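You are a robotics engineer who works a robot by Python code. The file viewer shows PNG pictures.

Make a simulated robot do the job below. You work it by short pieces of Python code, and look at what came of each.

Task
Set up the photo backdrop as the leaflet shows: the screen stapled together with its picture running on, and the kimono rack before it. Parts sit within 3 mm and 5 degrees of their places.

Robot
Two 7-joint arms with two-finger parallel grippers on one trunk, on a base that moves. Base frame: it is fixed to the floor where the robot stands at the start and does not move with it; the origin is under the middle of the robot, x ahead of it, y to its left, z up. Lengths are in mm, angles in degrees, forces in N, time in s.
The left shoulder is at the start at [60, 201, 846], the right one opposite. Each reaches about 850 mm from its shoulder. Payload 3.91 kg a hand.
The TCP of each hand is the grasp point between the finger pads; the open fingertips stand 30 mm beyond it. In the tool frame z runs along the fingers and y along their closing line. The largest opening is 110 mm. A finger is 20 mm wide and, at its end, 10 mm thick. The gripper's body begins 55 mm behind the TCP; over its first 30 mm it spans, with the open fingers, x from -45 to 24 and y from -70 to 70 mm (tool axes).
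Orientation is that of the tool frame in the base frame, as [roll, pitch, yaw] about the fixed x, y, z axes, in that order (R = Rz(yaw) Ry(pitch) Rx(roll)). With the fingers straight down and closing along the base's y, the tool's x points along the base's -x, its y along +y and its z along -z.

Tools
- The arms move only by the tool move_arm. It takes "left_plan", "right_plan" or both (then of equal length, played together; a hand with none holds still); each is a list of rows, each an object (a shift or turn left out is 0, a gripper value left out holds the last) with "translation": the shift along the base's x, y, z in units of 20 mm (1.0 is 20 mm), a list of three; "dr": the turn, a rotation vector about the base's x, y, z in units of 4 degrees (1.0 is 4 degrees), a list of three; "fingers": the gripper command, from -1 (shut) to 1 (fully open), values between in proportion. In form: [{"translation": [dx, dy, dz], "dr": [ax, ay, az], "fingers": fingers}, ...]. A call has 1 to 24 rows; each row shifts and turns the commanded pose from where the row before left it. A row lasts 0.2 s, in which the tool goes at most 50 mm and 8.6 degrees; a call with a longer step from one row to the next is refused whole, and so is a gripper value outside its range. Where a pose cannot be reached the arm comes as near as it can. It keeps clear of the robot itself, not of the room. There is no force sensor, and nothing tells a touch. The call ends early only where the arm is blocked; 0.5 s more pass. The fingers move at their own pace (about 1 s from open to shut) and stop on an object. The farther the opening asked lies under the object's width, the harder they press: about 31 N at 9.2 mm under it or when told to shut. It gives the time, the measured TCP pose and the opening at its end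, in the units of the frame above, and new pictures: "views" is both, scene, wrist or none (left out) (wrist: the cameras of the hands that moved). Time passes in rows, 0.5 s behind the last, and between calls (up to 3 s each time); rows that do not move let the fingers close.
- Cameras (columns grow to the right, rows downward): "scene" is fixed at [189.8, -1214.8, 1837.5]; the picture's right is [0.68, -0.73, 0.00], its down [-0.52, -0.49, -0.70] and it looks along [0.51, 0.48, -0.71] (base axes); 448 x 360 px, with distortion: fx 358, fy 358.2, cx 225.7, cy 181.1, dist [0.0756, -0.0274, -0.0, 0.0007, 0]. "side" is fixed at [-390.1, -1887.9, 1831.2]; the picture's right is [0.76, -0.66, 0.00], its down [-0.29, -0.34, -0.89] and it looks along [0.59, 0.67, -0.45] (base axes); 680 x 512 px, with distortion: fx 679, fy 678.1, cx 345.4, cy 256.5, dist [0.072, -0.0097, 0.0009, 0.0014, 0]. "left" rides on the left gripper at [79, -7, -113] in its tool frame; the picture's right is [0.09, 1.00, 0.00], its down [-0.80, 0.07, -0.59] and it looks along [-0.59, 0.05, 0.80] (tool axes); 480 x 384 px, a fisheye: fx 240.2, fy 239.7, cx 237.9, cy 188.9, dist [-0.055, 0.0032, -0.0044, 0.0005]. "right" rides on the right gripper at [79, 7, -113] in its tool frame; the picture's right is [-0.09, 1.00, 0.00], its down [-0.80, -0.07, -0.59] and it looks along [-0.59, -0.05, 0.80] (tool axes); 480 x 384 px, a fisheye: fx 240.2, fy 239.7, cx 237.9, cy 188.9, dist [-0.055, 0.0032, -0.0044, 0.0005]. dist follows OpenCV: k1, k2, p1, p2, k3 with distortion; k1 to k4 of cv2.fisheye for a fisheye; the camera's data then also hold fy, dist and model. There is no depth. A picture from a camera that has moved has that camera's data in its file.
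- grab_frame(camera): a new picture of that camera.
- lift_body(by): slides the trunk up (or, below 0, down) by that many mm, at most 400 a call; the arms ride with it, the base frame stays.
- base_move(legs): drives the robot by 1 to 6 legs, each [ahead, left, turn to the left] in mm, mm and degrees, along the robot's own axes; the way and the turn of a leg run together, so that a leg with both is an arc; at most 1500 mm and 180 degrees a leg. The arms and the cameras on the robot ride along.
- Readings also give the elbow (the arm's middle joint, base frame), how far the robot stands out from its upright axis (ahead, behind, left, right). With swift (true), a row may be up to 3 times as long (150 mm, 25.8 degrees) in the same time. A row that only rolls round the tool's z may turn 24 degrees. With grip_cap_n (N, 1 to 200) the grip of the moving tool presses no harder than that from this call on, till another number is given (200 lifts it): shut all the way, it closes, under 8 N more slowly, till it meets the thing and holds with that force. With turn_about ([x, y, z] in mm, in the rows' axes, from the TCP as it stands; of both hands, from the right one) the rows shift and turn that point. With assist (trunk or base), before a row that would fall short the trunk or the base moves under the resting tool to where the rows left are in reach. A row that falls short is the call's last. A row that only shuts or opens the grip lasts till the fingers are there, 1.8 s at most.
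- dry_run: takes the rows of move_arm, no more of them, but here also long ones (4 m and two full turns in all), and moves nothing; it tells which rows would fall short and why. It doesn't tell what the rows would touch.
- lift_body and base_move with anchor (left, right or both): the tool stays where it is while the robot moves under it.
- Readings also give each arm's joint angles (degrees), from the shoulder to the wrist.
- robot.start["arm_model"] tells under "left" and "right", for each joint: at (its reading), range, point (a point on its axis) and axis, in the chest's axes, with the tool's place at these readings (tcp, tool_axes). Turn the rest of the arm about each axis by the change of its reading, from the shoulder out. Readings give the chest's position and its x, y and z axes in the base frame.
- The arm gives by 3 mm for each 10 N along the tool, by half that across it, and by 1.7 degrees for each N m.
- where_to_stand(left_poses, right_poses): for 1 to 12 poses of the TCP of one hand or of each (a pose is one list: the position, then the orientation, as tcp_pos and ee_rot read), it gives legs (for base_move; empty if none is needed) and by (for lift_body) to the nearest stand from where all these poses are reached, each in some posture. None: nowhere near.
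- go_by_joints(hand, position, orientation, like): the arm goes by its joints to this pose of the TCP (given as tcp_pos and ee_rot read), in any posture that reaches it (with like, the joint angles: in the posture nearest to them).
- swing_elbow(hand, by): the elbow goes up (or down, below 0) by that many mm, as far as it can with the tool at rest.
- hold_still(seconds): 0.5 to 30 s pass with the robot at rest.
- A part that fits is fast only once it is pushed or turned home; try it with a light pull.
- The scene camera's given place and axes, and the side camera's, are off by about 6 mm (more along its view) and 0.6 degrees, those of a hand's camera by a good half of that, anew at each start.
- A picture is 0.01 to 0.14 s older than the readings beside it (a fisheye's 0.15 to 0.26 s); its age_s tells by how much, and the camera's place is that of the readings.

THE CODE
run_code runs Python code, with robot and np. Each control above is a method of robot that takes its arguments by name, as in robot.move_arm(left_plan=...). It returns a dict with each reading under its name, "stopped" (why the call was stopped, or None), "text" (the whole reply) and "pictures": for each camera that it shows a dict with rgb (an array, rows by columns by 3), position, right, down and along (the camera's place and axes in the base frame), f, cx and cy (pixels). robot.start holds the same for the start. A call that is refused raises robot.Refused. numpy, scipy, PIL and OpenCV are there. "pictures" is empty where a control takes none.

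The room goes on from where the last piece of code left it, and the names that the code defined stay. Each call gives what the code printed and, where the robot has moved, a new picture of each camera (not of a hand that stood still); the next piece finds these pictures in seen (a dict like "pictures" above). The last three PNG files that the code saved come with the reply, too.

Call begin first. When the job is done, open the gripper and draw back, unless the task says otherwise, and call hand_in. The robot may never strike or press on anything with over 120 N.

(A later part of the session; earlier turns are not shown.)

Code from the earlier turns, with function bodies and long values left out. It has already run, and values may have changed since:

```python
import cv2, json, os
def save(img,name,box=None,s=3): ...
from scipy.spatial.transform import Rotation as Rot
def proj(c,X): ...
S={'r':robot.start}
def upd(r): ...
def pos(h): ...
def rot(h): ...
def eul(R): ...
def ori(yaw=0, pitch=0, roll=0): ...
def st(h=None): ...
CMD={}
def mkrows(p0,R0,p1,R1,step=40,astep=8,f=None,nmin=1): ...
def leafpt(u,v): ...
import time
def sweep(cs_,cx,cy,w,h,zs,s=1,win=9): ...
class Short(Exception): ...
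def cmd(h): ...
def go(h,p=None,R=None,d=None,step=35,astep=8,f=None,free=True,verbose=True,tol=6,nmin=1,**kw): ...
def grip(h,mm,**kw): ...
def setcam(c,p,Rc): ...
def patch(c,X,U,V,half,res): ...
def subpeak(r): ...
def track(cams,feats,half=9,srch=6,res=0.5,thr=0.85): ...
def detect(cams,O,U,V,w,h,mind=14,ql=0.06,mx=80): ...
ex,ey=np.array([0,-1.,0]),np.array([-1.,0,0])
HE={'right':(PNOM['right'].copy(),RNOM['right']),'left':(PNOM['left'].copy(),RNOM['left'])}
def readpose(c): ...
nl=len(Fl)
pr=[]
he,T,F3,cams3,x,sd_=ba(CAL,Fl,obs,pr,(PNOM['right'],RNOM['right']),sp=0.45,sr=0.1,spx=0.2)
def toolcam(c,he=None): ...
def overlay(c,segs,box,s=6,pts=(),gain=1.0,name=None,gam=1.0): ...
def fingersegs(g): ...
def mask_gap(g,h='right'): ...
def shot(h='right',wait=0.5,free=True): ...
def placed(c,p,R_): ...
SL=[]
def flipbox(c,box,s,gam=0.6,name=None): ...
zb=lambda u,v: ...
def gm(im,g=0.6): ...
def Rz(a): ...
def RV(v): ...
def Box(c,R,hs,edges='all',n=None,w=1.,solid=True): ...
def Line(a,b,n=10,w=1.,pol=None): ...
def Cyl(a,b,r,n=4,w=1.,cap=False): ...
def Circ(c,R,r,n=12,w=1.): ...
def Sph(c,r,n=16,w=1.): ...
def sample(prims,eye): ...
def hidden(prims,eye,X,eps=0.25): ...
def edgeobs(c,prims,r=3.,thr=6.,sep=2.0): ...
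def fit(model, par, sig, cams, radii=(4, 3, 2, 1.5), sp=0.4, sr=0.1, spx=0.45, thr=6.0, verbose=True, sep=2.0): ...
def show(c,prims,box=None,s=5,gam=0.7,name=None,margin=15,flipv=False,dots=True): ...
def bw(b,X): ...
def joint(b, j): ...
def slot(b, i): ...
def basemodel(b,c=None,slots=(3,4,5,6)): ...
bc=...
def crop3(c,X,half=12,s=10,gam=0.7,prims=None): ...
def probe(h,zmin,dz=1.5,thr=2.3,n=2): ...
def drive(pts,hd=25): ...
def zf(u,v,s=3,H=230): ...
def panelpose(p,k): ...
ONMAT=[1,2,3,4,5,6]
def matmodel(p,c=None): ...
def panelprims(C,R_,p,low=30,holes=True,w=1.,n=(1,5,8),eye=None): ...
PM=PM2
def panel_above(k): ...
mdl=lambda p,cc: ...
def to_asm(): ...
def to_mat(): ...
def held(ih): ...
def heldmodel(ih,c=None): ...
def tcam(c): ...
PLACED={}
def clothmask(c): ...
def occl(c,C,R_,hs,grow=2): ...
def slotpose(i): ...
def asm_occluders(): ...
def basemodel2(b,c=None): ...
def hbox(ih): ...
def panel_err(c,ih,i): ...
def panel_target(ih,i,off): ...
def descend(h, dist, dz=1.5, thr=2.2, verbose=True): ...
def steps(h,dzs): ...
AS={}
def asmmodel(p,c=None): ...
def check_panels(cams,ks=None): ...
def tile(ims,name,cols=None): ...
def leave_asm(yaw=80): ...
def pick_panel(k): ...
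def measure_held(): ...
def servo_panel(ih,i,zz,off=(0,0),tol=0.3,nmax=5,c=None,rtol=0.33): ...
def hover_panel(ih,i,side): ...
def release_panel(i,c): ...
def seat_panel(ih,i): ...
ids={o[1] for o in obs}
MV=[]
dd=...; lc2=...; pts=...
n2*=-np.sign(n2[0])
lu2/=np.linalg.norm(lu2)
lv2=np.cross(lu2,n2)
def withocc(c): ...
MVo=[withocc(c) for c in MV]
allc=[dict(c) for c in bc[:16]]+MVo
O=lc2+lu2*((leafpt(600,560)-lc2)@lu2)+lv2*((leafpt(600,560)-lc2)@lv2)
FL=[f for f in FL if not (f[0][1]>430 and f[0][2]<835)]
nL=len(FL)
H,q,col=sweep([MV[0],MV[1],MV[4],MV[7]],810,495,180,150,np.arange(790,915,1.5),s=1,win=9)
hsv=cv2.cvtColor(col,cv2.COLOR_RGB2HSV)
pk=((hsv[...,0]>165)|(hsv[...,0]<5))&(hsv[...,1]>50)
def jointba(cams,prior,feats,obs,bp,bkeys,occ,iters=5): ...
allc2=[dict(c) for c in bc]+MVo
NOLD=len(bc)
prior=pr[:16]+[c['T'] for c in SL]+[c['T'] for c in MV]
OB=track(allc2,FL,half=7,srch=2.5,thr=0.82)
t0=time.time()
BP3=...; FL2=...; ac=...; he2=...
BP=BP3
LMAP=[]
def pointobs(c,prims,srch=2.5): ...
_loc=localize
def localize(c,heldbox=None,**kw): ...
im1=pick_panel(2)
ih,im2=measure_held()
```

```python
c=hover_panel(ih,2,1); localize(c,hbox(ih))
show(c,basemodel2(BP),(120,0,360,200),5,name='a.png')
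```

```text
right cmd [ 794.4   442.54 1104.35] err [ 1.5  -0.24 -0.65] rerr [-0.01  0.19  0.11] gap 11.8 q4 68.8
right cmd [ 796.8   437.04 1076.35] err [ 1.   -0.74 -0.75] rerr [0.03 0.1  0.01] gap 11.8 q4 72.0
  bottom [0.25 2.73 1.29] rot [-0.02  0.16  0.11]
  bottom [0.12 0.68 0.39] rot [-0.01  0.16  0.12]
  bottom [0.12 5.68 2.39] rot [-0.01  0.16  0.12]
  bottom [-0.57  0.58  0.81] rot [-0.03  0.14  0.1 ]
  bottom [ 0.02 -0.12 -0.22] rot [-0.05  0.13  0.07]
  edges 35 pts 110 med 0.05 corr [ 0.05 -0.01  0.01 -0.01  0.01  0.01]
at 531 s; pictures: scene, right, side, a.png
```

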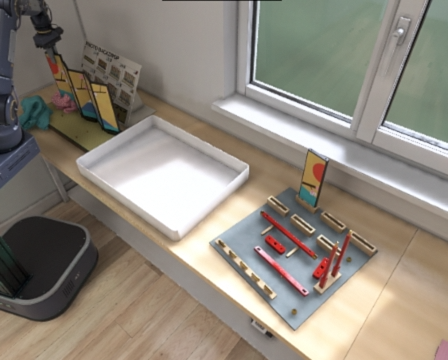

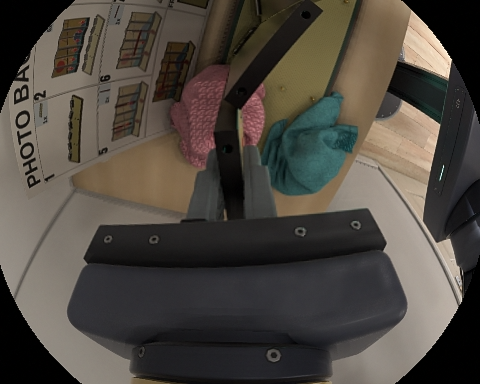

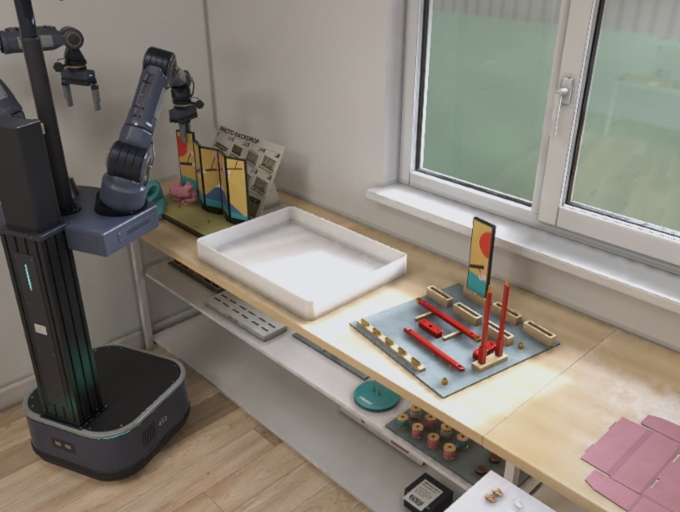

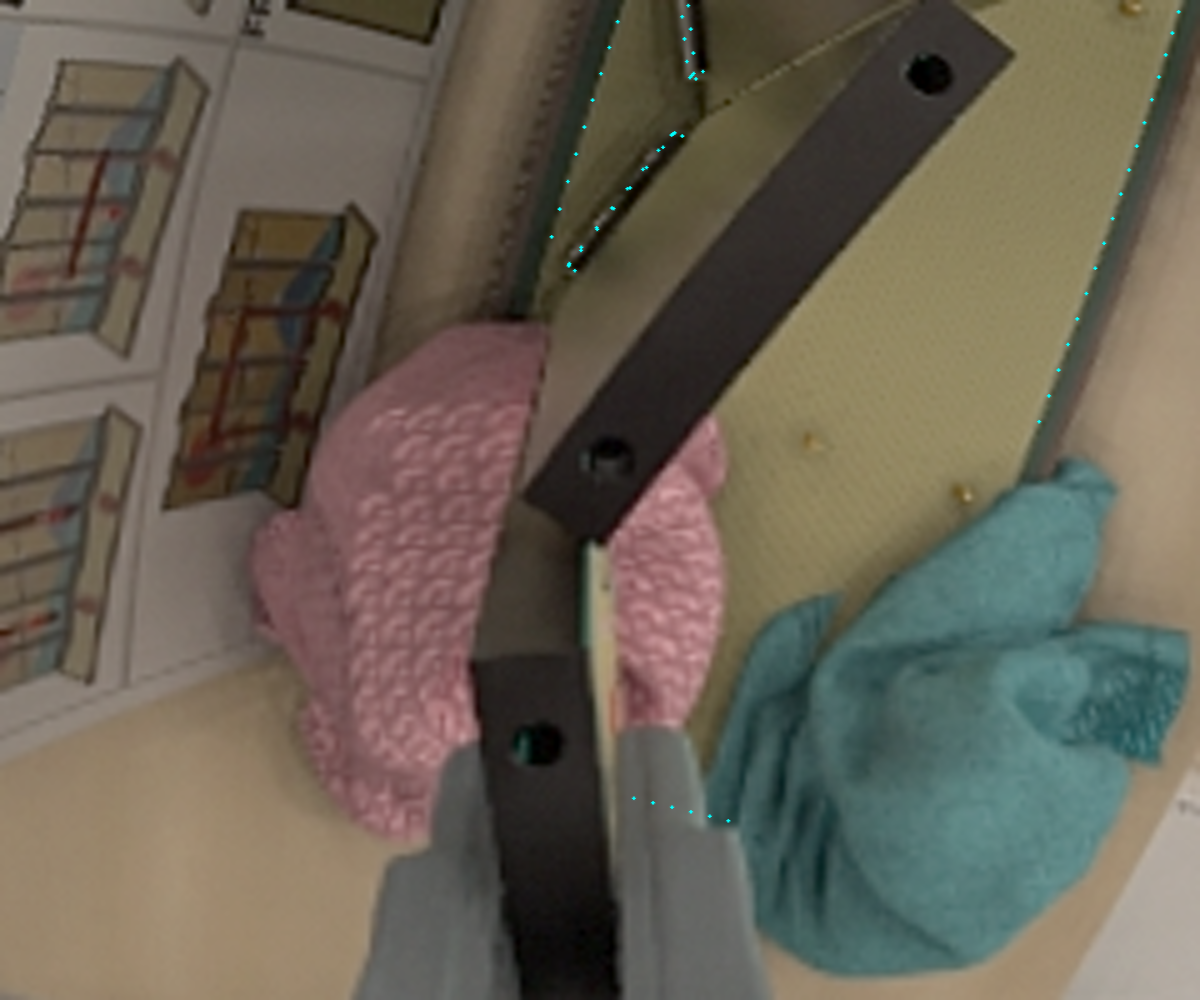

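```python
def check_panels(cams,ks=None):
    for k in PLACED:
        if f'x{k}' not in AS:
            C,a=slot(BP,k); AS.update({f'x{k}':C[0],f'y{k}':C[1],f'z{k}':C[2]+PM['h'],f'a{k}':a,f'r{k}':0.,f'p{k}':0.})
    sig={}
    for k in ks or PLACED: sig.update({f'x{k}':3,f'y{k}':2,f'z{k}':1,f'a{k}':1})
    cs_=[localize(c,verbose=False) for c in cams]
    p,cc,dx=fit(asmmodel,AS,sig,cs_,radii=(4,2.5,1.5,1.5),verbose=False,sp=0.2,sr=0.04); AS.update(p)
    for k in ks or PLACED:
        C,R_=panelpose(AS,k); Cs,Rs=slotpose(k); print('P%d top'%k,Rs.T@(C-Cs),'rot',Rot.from_matrix(Rs.T@R_).as_rotvec(degrees=True))
    return cc
ok,c=seat_panel(ih,2)
if ok: release_panel(2,c)
```

```text
free 1070.5/1070.2 1069.3/1068.6 1068.0/1068.6 1066.8/1067.7 1065.5/1065.9 1064.3/1063.5 1063.0/1062.3 1061.8/1060.9
contact 1059.8/1060.2 1057.8/1056.4 1055.8/1055.8 1053.8/1053.7 1051.8/1052.8 1049.8/1050.5 1047.8/1048.2 1045.8/1045.9 1043.8/1044.9 1041.8/1044.8
bottom [-0.26  0.07 -0.16] rot [-0.08  0.06  0.11] top [  0.03   0.45 258.44]
right cmd [ 799.97  430.41 1108.49] err [-0.17  0.19  0.71] rerr [-0.15  0.23  0.01] gap 33.7 q4 69.4
right cmd [ 814.15  430.66 1125.99] err [-0.55 -0.26 -0.39] rerr [ 0.03 -0.2  -0.2 ] gap 33.7 q4 64.9
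P3 top [ -0.26   0.19 259.17] rot [0.   0.   0.23]
P2 top [ -0.07   0.33 259.23] rot [0.  0.  0.4]
at 547 s; pictures: scene, right, side, a.png
```

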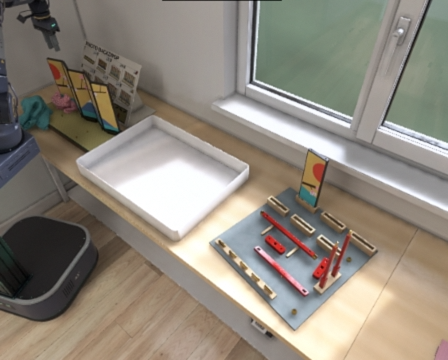

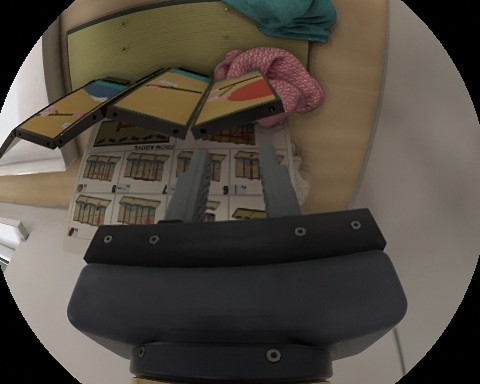

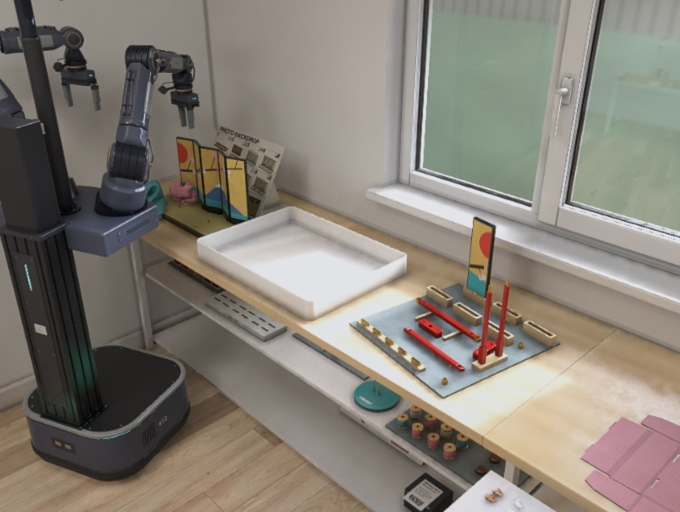

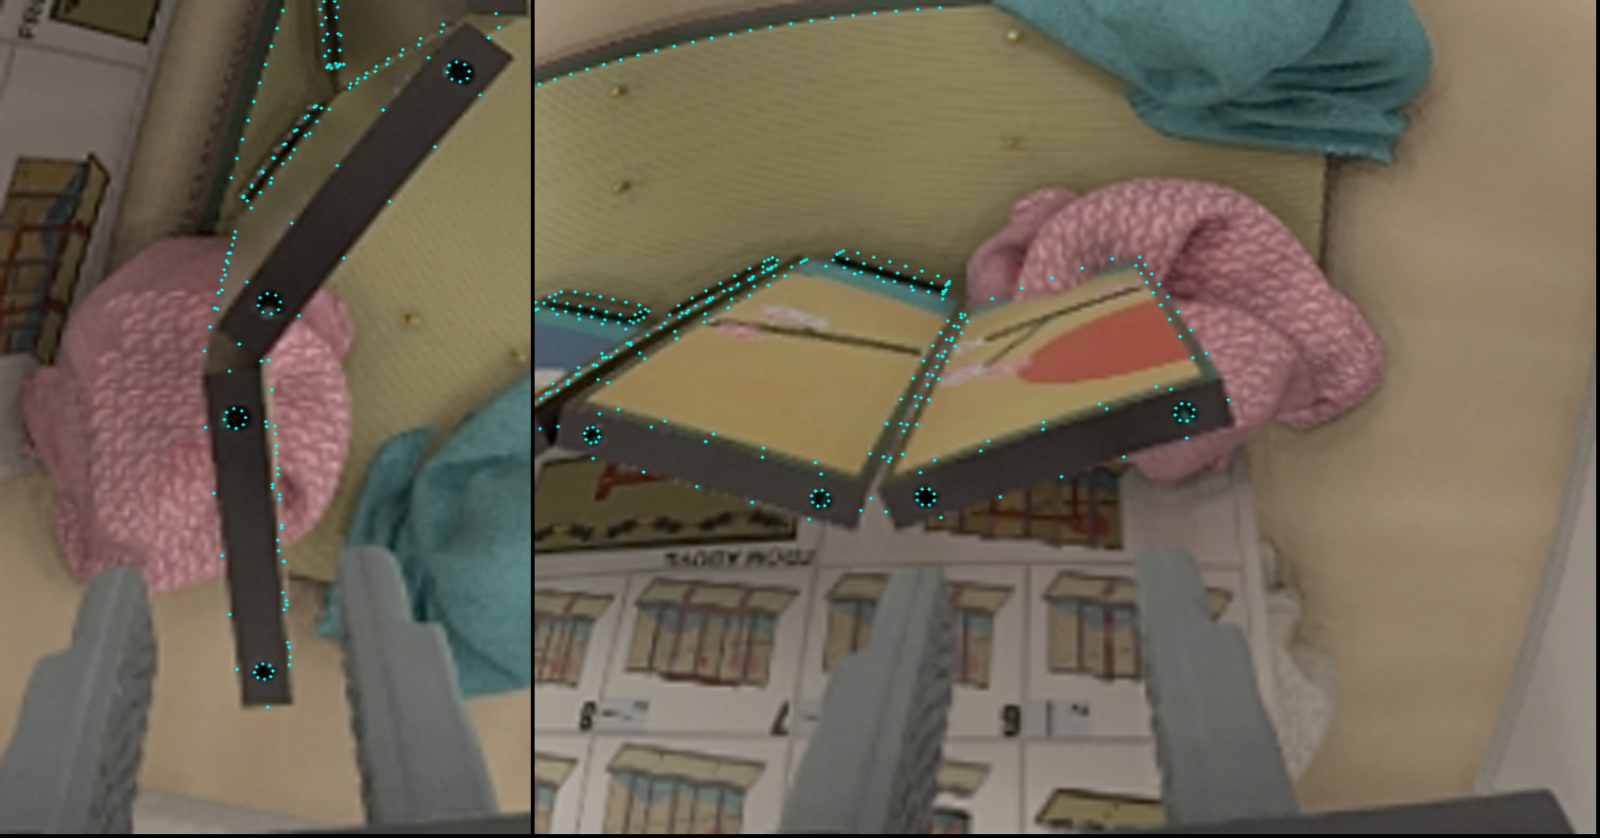

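```python
def pick_last(k):
    grip('right',34,grip_cap_n=200)
    go('right',[900,-850,1150],ori(83.5),step=45,verbose=False)
    C,R,im=panel_above(k)
    go('right',C+[0,0,-10],R,step=15); g=grip('right',0); print('gap',g); assert 10.5<g<12.5
    go('right',d=[0,0,15],step=5,free=False); go('right',d=[0,0,65],step=10); ONMAT.remove(k)
    go('right',[920,-830,1160],step=25); go('right',[740,-880,1240],ori(90)); return im
leave_asm(); im1=pick_last(1); to_asm(); ih,im2=measure_held(); c=hover_panel(ih,1,1); localize(c,hbox(ih))
tile([im1,im2,show(c,basemodel2(BP),(150,0,330,200),4)],'a.png')
```

```text
base [ 397.2 -809.3   25.6] chest [398.9, -809.3, 1134.1]
right cmd [1066.73 -804.49 1150.6 ] err [ 1.57 -0.91  3.1 ] rerr [ 0.1  -0.01  0.05] gap 33.7 q4 47.8
right cmd [1066.73 -804.49 1094.65] err [-0.43  0.69 -0.35] rerr [ 0.1  -0.01  0.15] gap 33.7 q4 56.6
n [31] med|e| 0.41 x1=1067.18(0.13) y1=-804.34(0.18) a1=-6.66(0.23)
seen-model [0.45 0.15 0.  ] tcp [-0.17  0.46  0.29]
right cmd [1066.95 -804.41 1036.65] err [-1.05 -0.49 -1.45] rerr [ 0.1  -0.01  0.05] gap 33.7 q4 61.8
gap 11.7
right cmd [1066.78 -804.49 1051.41] err [-0.88  1.29 -0.41] rerr [ 0.08 -0.01  0.04] gap 11.7 q4 60.5
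right cmd [1066.78 -804.49 1116.41] err [-0.58  0.79 -1.91] rerr [ 0.08 -0.01  0.04] gap 11.7 q4 53.9
right cmd [ 920. -830. 1160.] err [-2.5  1.3 -0.4] rerr [ 0.07 -0.01  0.04] gap 11.7 q4 89.4
right cmd [ 740. -880. 1240.] err [-0.4 -2.4 -1.1] rerr [-0.1 -0.1 -0.1] gap 11.7 q4 109.0
base [277.5 276.   24.8] chest [280.6, 275.6, 1133.2]
n [95] med|e| 0.23 x=-0.88(0.24) y=0.30(0.09) z=-10.16(0.51) rx=0.09(0.04) ry=0.20(0.09)
top [ -0.88   0.3  -10.16] bottom [  0.03  -0.11 248.44]
right cmd [ 798.14  523.57 1104.42] err [-0.04 -0.07  0.58] rerr [ 0.22  0.05 -0.04] gap 11.7 q4 54.0
right cmd [ 796.44  517.82 1076.42] err [-0.34  0.38 -0.12] rerr [-0.12 -0.06 -0.24] gap 11.7 q4 58.5
  bottom [0.82 2.06 2.13] rot [-0.27 -0.12 -0.14]
  bottom [-0.18  0.09  0.33] rot [-0.22 -0.15 -0.13]
  bottom [-0.18  5.09  2.33] rot [-0.22 -0.15 -0.13]
  bottom [-0.42  0.94 -0.33] rot [-0.27 -0.09 -0.14]
  bottom [-0.24  0.17 -0.3 ] rot [-0.28 -0.09 -0.15]
  edges 8 pts 125 med 0.03 corr [-0.06 -0.01  0.01 -0.   -0.    0.01]
at 593 s; pictures: scene, right, left, side, a.png
```

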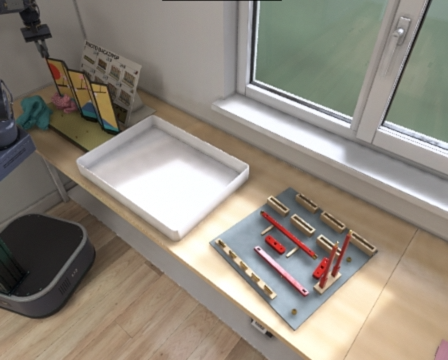

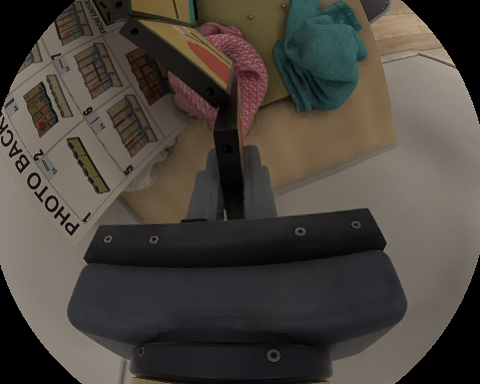

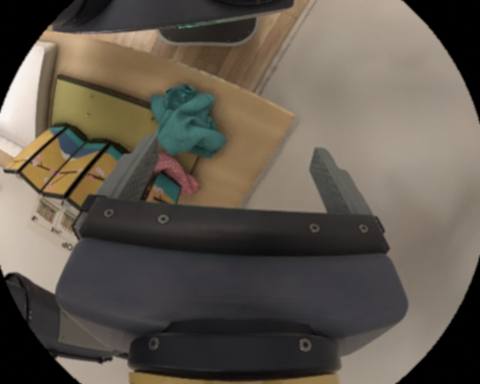

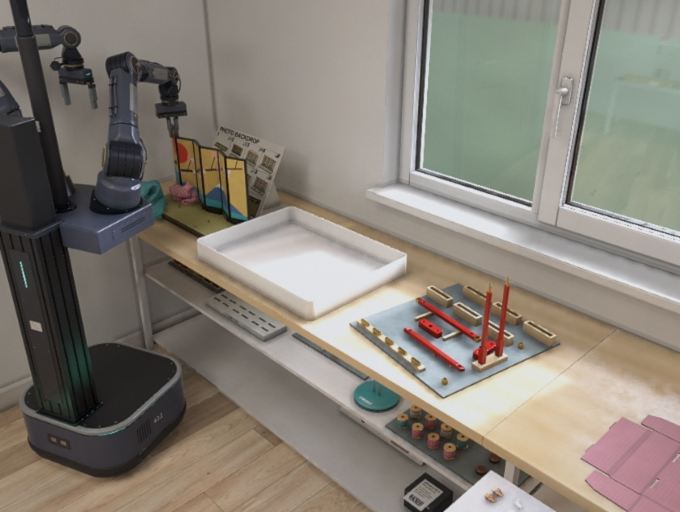

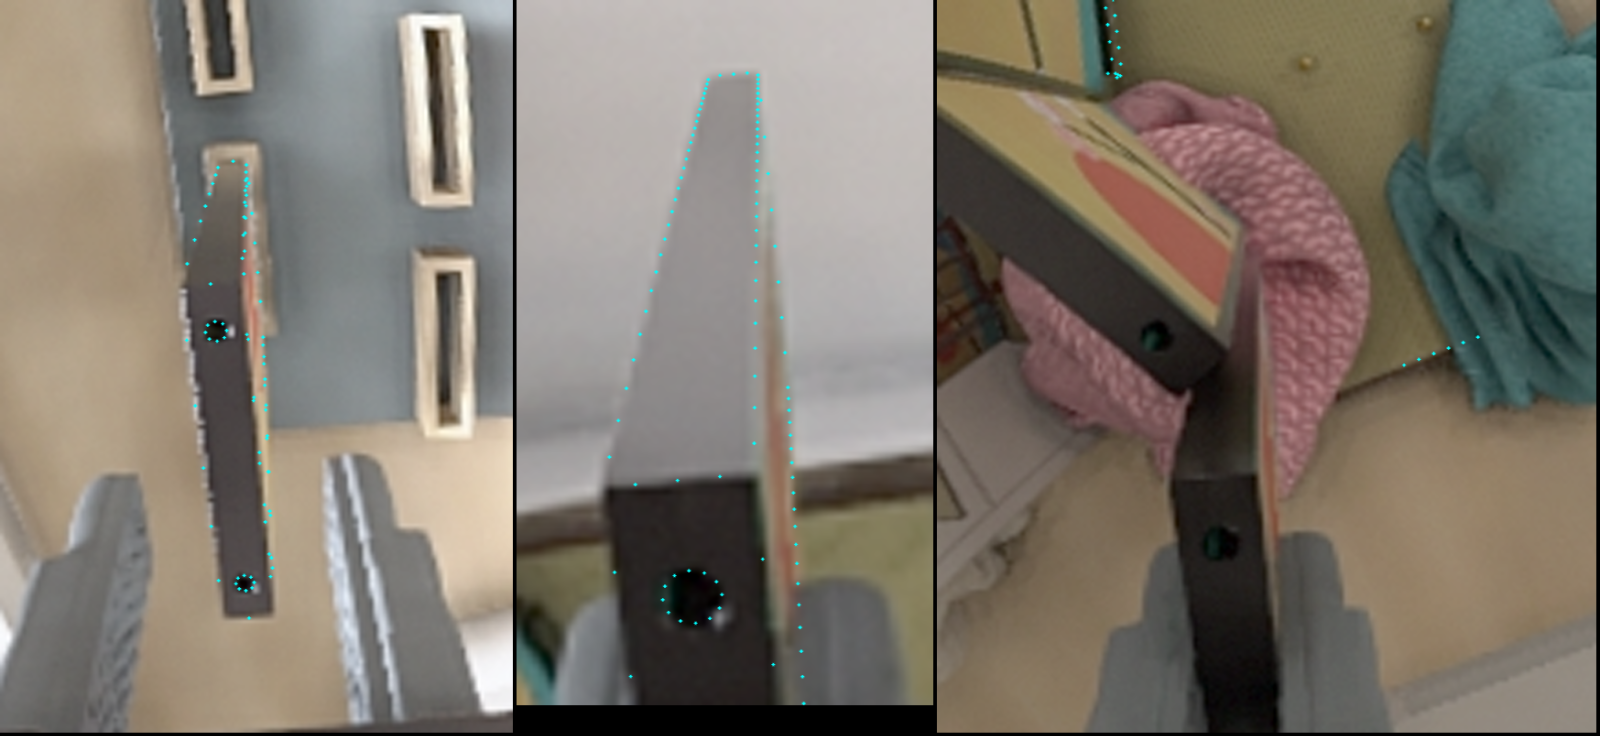

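```python
ok,c=seat_panel(ih,1)
if ok:
    release_panel(1,c)
    go('right',[700,380,1150],ori(10)); go('right',[640,300,1080],ori(3,40)); c=shot(); save(c['rgb'][:215][::-1,::-1],'b.png',s=3)
```

```text
free 1071.0/1070.3 1069.8/1070.5 1068.5/1068.8 1067.3/1066.5 1066.0/1067.5 1064.8/1064.6 1063.5/1063.1 1062.3/1062.7
contact 1060.3/1061.4 1058.3/1058.7 1056.3/1057.0 1054.3/1054.7 1052.3/1053.3 1050.3/1051.4 1048.3/1048.0 1046.3/1046.2 1044.3/1044.0 1042.3/1043.1 1040.3/1043.1
bottom [ 0.24 -0.03 -0.97] rot [-0.21 -0.01 -0.11] top [  0.19   0.91 257.63]
right cmd [ 794.39  511.71 1107.76] err [0.51 0.19 1.14] rerr [-0.36  0.13 -0.11] gap 33.3 q4 57.2
right cmd [ 809.14  511.03 1125.99] err [-1.04 -0.23 -0.29] rerr [-0.06 -0.21 -0.6 ] gap 33.3 q4 52.0
P2 top [  0.02   0.57 259.58] rot [0.  0.  0.1]
P1 top [ -0.43   0.16 259.  ] rot [ 0.    0.   -0.13]
right cmd [ 700.  380. 1150.] err [ 0.2 -0.8 -1.9] rerr [-0.1  -0.02 -0.3 ] gap 33.3 q4 94.8
right cmd [ 640.  300. 1080.] err [-0.3  0.9  1.2] rerr [-0.01  0.1  -0.1 ] gap 33.3 q4 140.2
at 614 s; pictures: scene, right, side, a.png, b.png
```

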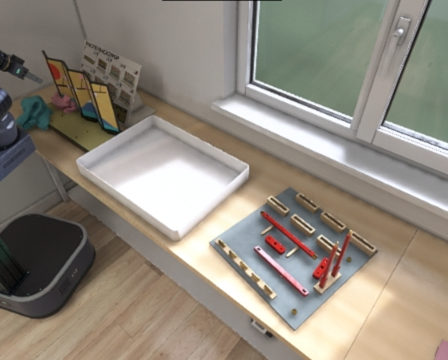

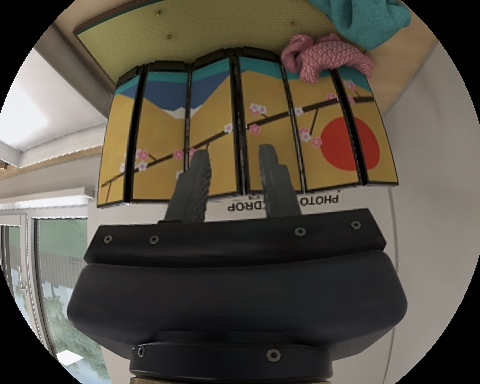

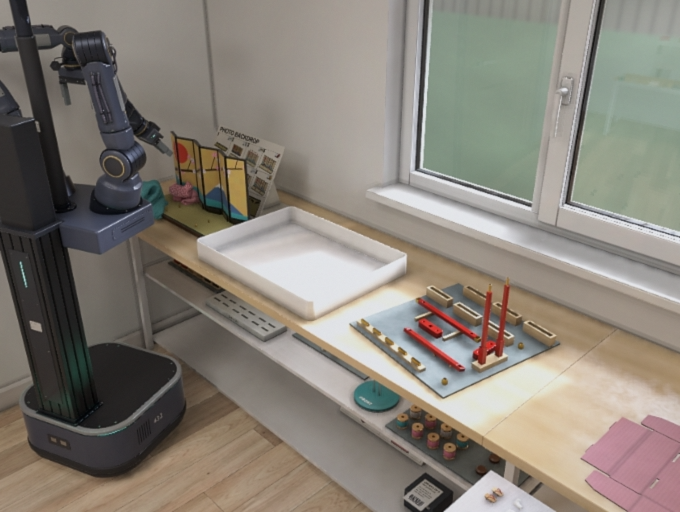

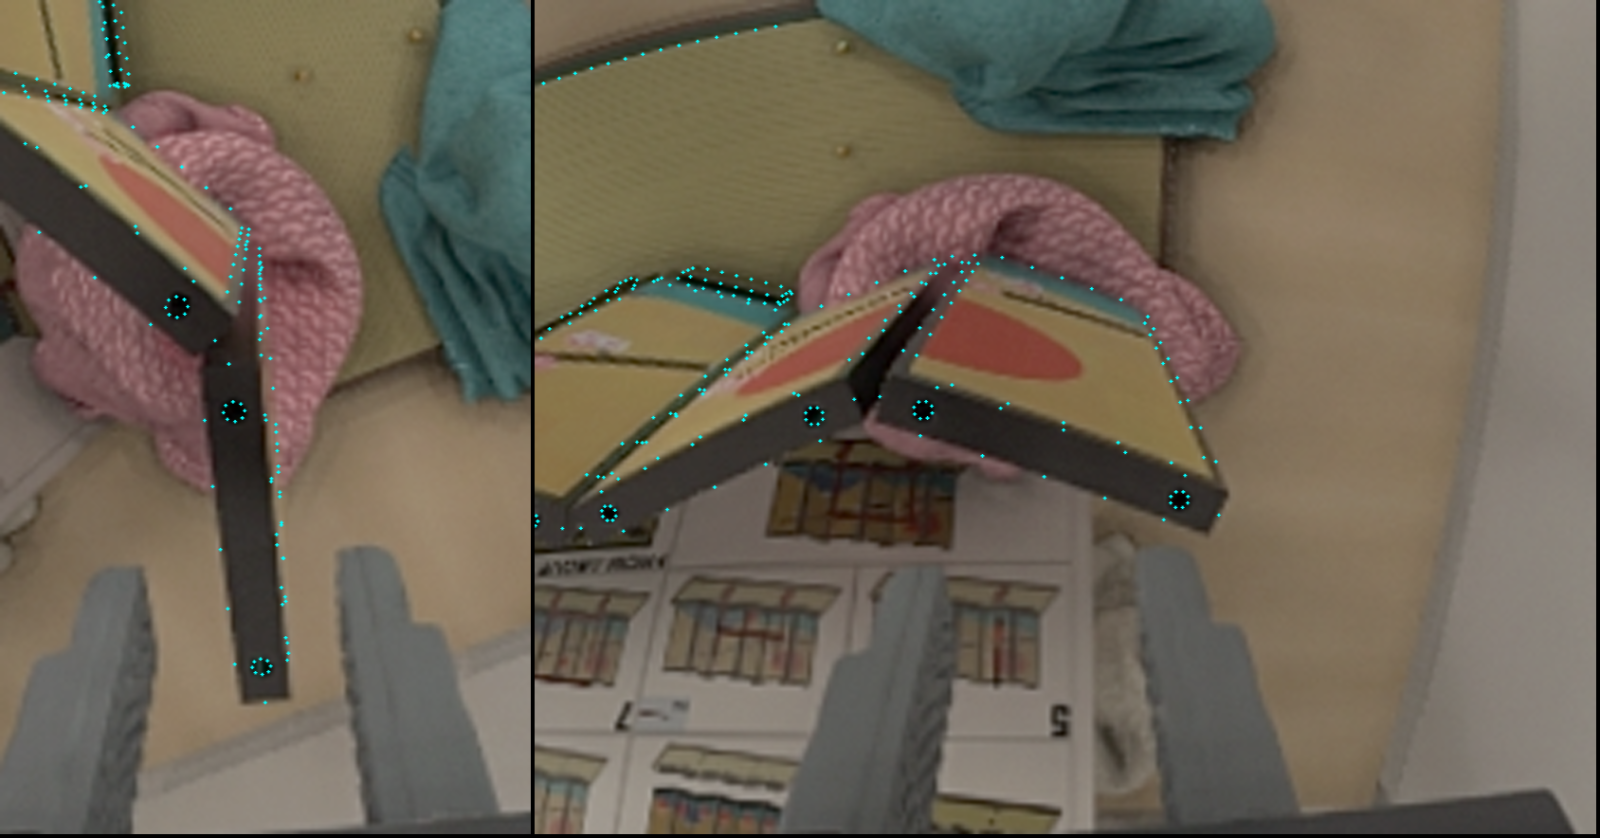

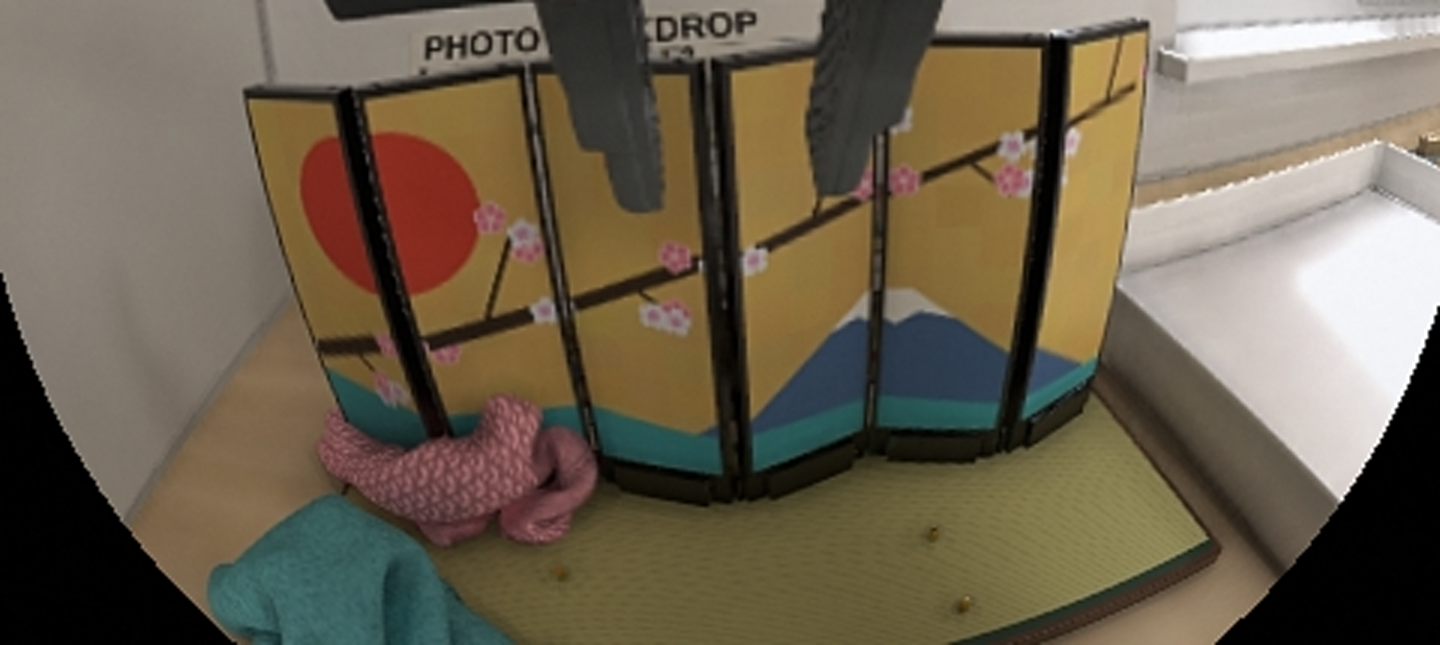

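```python
def to_mat(x=390,y=-800): drive([(255,150),(255,y)]+([(x,y)] if x>270 else []))
def leave_asm(yaw=80,x=390,y=-800):
    p=cmd('right')['p']; go('right',[p[0],p[1],max(p[2],1150)],verbose=False); go('right',[650,130,1240],ori(yaw),step=45,verbose=False); to_mat(x,y)
leave_asm(60,255,-780); grip('right',0)
ST=[]
go('right',[700,-850,1000],ori(30),verbose=False)
for p,a in [([710,-800,900],(-6,0,0)),([700,-880,870],(-6,0,0)),([720,-730,870],(-6,0,0)),([690,-850,870],(84,0,0)),([700,-740,870],(84,0,0)),([720,-800,865],(-6,28,0))]:
    go('right',p,ori(*a),verbose=False); ST.append(shot())
go('right',[700,-850,950],ori(30),verbose=False)
tile([overlay(ST[0],[],(60,30,420,150),4,gam=.8),overlay(ST[5],[],(90,20,390,130),5,gam=.8)],'a.png',1)
tile([overlay(ST[1],[],(160,30,320,130),7,gam=.8),overlay(ST[3],[],(190,0,280,150),6,gam=.8)],'b.png')
```

```text
base [ 264.1 -777.    25.8] chest [265.1, -773.1, 1135.9]
time: 632.0
left_tcp_pos: [448.5, -512.7, 1239.3]
left_ee_rot: [180.0, -0.1, -154.4]
left_finger_gap: 109.7
left_joint angles: [-26.0, -6.9, 7.8, 108.1, -15.6, 90.1, 35.0]
left_elbow: [140.7, -465.0, 1444.6]
right_tcp_pos: [717.7, -752.7, 870.3]
right_ee_rot: [-180.0, 0.0, 174.1]
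right_finger_gap: 0.1
right_joint angles: [-129.9, -82.9, -108.2, 112.4, -99.9, 88.3, 94.7]
right_elbow: [708.7, -1065.8, 1087.6]
right hand out of reach, approached as far as the arm can: row 5 (row 5: joint 1, 2 at its end (1 is at the shoulder); short by 22.0 mm and 0.0 degrees)
right joints allow a turn about the tool's z of: [70.0, -260.0]
trunk travel left (down, up): [-579.0, 11.0]
robot x, y, heading: [264.1, -776.9, 25.8]
stands out: [468.0, 287.0, 408.0, 525.0]
chest position: [265.8, -772.0, 1134.0]
chest axes: [[0.9003, 0.4352, -0.0013], [-0.4352, 0.9003, 0.0002], [0.0012, 0.0003, 1.0]]
Traceback (most recent call last):
  File "code63", line 9, in <module>
    go('right',p,ori(*a),verbose=False); ST.append(shot())
    ~~^^^^^^^^^^^^^^^^^^^^^^^^^^^^^^^^^
  File "code20", line 26, in go
    print(r['text']); CMD.pop(h); raise Short()
                                  ^^^^^^^^^^^^^
Short
at 632 s; pictures: scene, right, left, side
```

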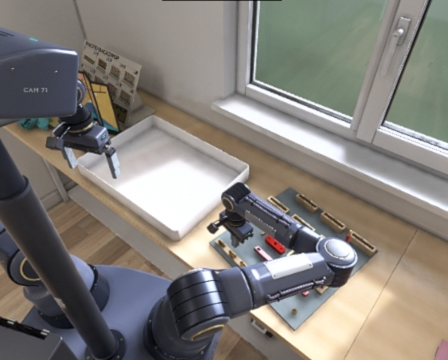

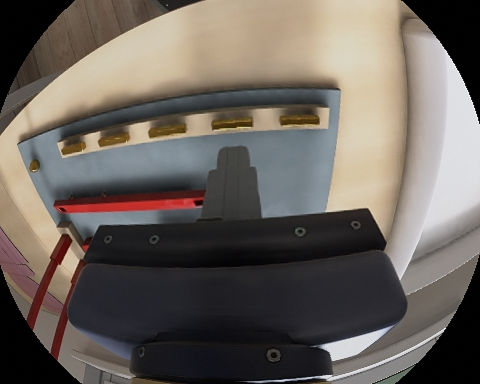

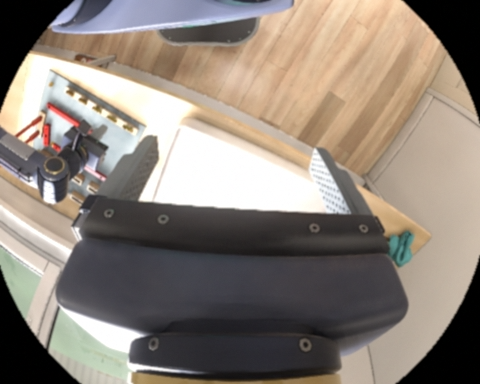

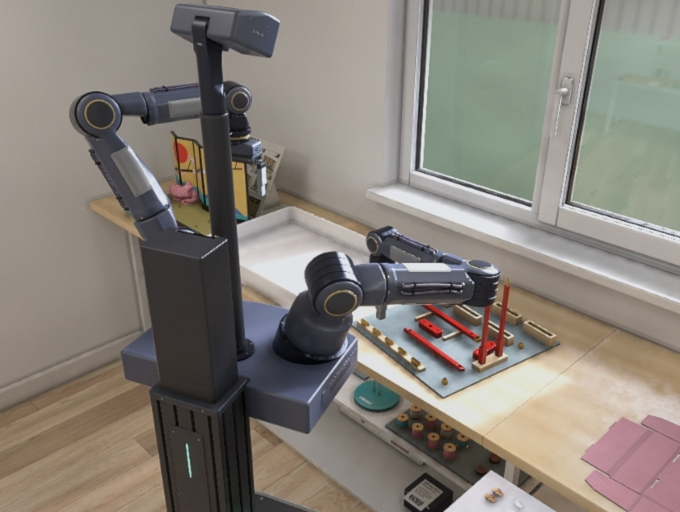

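```python
drive([(150,-777)])
go('right',d=[0,-30,60],step=20); st('right')
go('right',[600,-880,1100],ori(10),step=25); st('right')
go('right',[600,-920,1250],ori(25),step=25); st('right')
```

```text
base [ 147.6 -776.3   25.6] chest [152.4, -772.8, 1135.2]
right cmd [ 605.5 -782.2  929.5] err [ 0.8 -1.   0.1] rerr [0. 0. 0.] gap 0.1 q4 116.5
right pos [ 606.3 -783.2  929.6] rot [179.9, 0.0, 174.1] gap 0.1 q [-127.2, -69.9, -104.6, 116.5, -87.9, 85.8, 92.7] elb [584.9, -1096.4, 1159.3]
base [147.7, -776.3, 25.6] chest [152.7, -773.0, 1135.6] out [455.0, 287.0, 407.0, 548.0] t 634.8
right cmd [ 600. -880. 1100.] err [-0.1  0.   1.6] rerr [ 0.21 -0.06  0.  ] gap 0.1 q4 114.1
right pos [ 599.9 -880.  1101.6] rot [179.8, 0.1, -170.0] gap 0.1 q [-106.7, -47.7, -76.1, 114.1, -60.9, 97.2, 59.3] elb [489.1, -1172.8, 1262.6]
base [147.7, -776.3, 25.6] chest [151.8, -772.3, 1134.6] out [411.0, 287.0, 407.0, 583.0] t 637.3
right cmd [ 600. -920. 1250.] err [ 0.3 -0.9  1.6] rerr [ 0.35 -0.28  0.1 ] gap 0.1 q4 94.0
right pos [ 600.3 -920.9 1251.6] rot [179.8, 0.4, -154.9] gap 0.1 q [-87.9, -23.8, -63.3, 94.0, -40.0, 104.1, 21.4] elb [388.9, -1142.7, 1377.5]
base [147.7, -776.3, 25.6] chest [151.5, -772.2, 1134.6] out [387.0, 287.0, 407.0, 515.0] t 639.1
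at 639 s; pictures: scene, right, left, side
```

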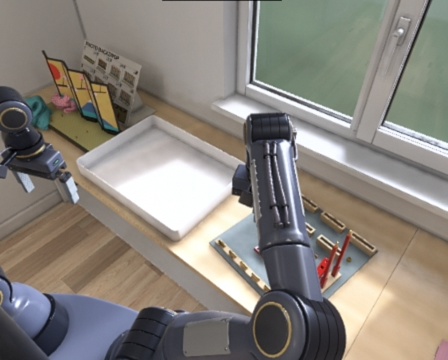

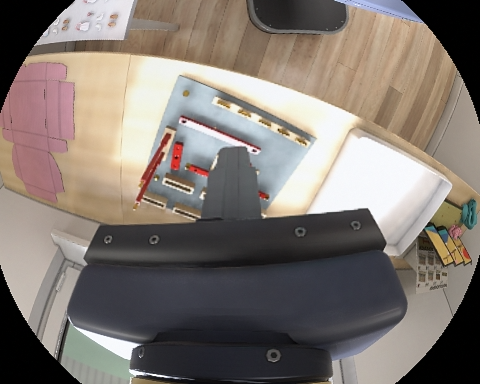

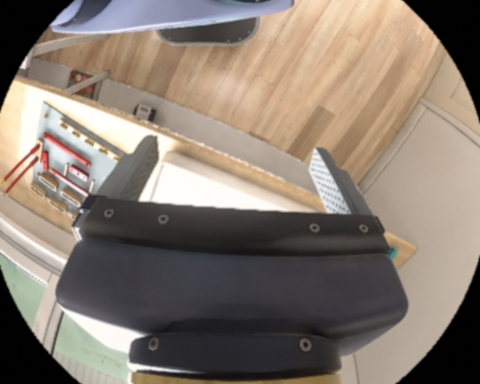

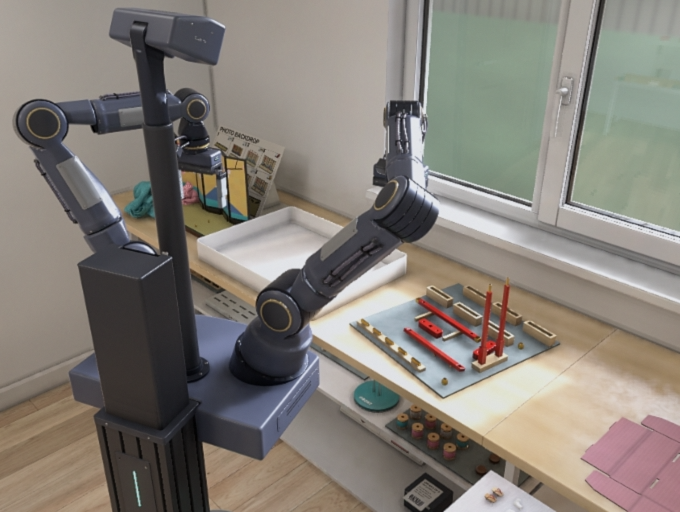

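```python
QN=[-10,20,3,92,-20,68,-5]
def reset_posture(p=None,R=None):
    p=pos('right') if p is None else np.array(p,float); R=rot('right') if R is None else R
    r=upd(robot.go_by_joints(hand='right',position=[float(v) for v in p],orientation=[float(v) for v in eul(R)],like=QN[:6]+[S['r']['right_joint angles'][6]])); CMD.clear(); print('posture',r['right_joint angles'])
def play(h,rows,views='none',**kw):
    r=None; k=8
    for i in range(0,len(rows),k):
        r=upd(robot.move_arm(**{h+'_plan':rows[i:i+k]},views=views,**kw))
        if r.get('stopped'): break
        q=r[h+'_joint angles']
        if abs(q[0])>75 or abs(q[2])>75: print('POSTURE',q,r[h+'_elbow']); CMD.pop(h,None); raise Short()
    return r
reset_posture([690,-930,1170],ori(25)); st('right')
drive([(250,-790)])
go('right',[730,-850,1020],ori(30)); st('right')
for p,a in [([720,-730,870],(-6,0,0)),([720,-800,865],(-6,28,0)),([690,-850,870],(84,0,0)),([700,-740,870],(84,0,0))]:
    go('right',p,ori(*a),verbose=False); ST.append(shot()); print(S['r']['right_joint angles'],S['r']['right_elbow'])
go('right',[720,-820,950],ori(30),verbose=False)
tile([overlay(ST[0],[],(60,30,420,150),4,gam=.8),overlay(ST[3],[],(90,20,390,130),5,gam=.8)],'a.png',1)
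tile([overlay(ST[1],[],(160,30,320,130),7,gam=.8),overlay(ST[4],[],(190,0,280,150),6,gam=.8)],'b.png')
```

```text
posture [12.3, 9.6, -0.6, 89.1, -20.0, 77.3, -8.3]
right pos [ 690.1 -930.  1168.5] rot [-179.9, 0.1, -155.0] gap 0.1 q [12.3, 9.6, -0.6, 89.1, -20.0, 77.3, -8.3] elb [397.8, -1015.5, 1444.2]
base [147.7, -776.3, 25.6] chest [152.3, -771.3, 1134.0] out [463.0, 287.0, 407.0, 432.0] t 642.9
base [ 252.7 -787.9   25.9] chest [255.9, -785.4, 1133.4]
right cmd [ 730. -850. 1020.] err [-2.4  1.7 -0.7] rerr [-0.32  0.16 -0.1 ] gap 0.1 q4 113.8
right pos [ 727.6 -848.3 1019.3] rot [-179.8, -0.3, -150.1] gap 0.1 q [5.1, 19.2, 0.9, 113.8, -27.7, 48.9, 10.3] elb [548.5, -1001.3, 1432.6]
base [252.5, -787.9, 25.9] chest [254.5, -784.5, 1133.8] out [451.0, 287.0, 408.0, 386.0] t 646.5
[-12.5, 51.0, -11.0, 106.4, -25.9, 27.4, 60.5] [634.2, -847.1, 1354.2]
[-47.4, 71.7, -52.9, 127.8, -24.6, -18.6, 79.7] [510.1, -677.8, 1313.8]
[-34.6, 61.6, -59.2, 122.6, -111.0, -31.4, 52.9] [570.3, -744.5, 1342.7]
[-47.6, 71.6, -58.9, 111.1, -115.6, -39.8, 77.9] [510.8, -680.1, 1314.6]
POSTURE [-49.4, 67.4, -80.0, 116.0, -118.0, -54.6, 119.1] [499.8, -693.9, 1337.4]
Traceback (most recent call last):
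  File "code65", line 19, in <module>
    go('right',[720,-820,950],ori(30),verbose=False)
    ~~^^^^^^^^^^^^^^^^^^^^^^^^^^^^^^^^^^^^^^^^^^^^^^
  File "code20", line 21, in go
    r=play(h,mkrows(p0,R0_,p,R,step,astep,f,nmin),**kw)
  File "code65", line 12, in play
    if abs(q[0])>75 or abs(q[2])>75: print('POSTURE',q,r[h+'_elbow']); CMD.pop(h,None); raise Short()
                                                                                        ^^^^^^^^^^^^^
Short
at 658 s; pictures: scene, right, left, side
```

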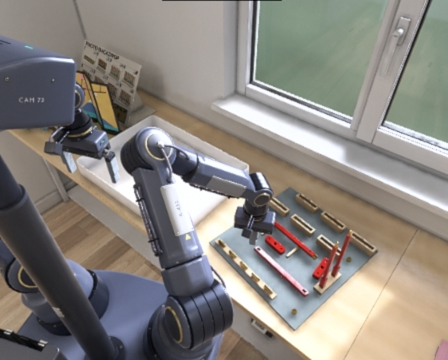

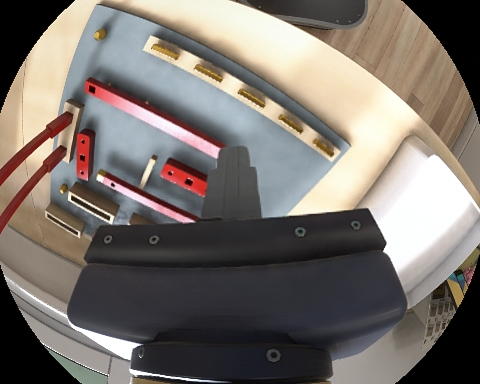

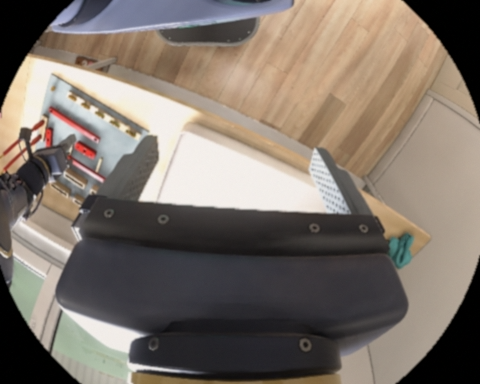

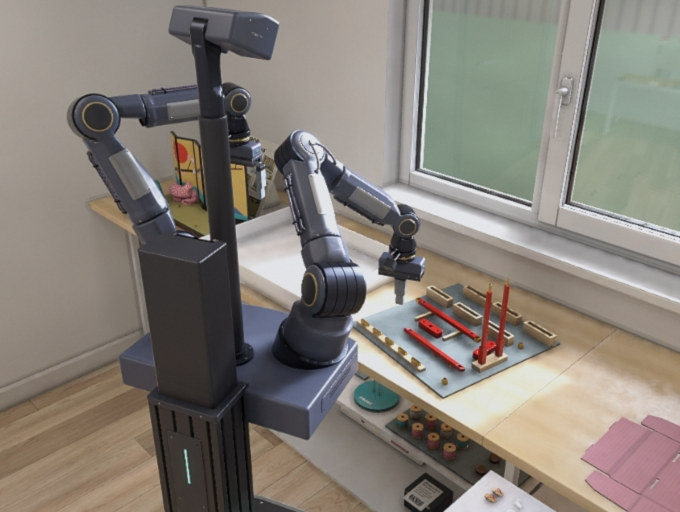

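```python
r=upd(robot.move_arm(right_plan=mkrows(pos('right'),rot('right'),pos('right')+[0,0,130],rot('right'),30)))
drive([(80,-720)])
reset_posture([620,-850,1130],ori(25)); st('right')
tile([overlay(ST[0],[],(60,30,420,150),4,gam=.8),overlay(ST[3],[],(90,20,390,130),5,gam=.8)],'a.png',1)
tile([overlay(ST[1],[],(160,30,320,130),7,gam=.8),overlay(ST[4],[],(190,0,280,150),6,gam=.8)],'b.png')
```

```text
base [  83.5 -715.    25.7] chest [83.5, -715.4, 1133.7]
posture [68.0, 36.6, 86.2, 93.8, -55.2, 92.0, 22.7]
right pos [ 619.5 -850.8 1129.6] rot [179.7, 0.0, -155.1] gap 0.1 q [68.0, 36.6, 86.2, 93.8, -55.2, 92.0, 22.7] elb [409.0, -1079.1, 1324.4]
base [83.6, -715.0, 25.7] chest [83.5, -717.4, 1132.3] out [475.0, 287.0, 407.0, 549.0] t 668.1
at 668 s; pictures: scene, right, left, side, a.png, b.png
```

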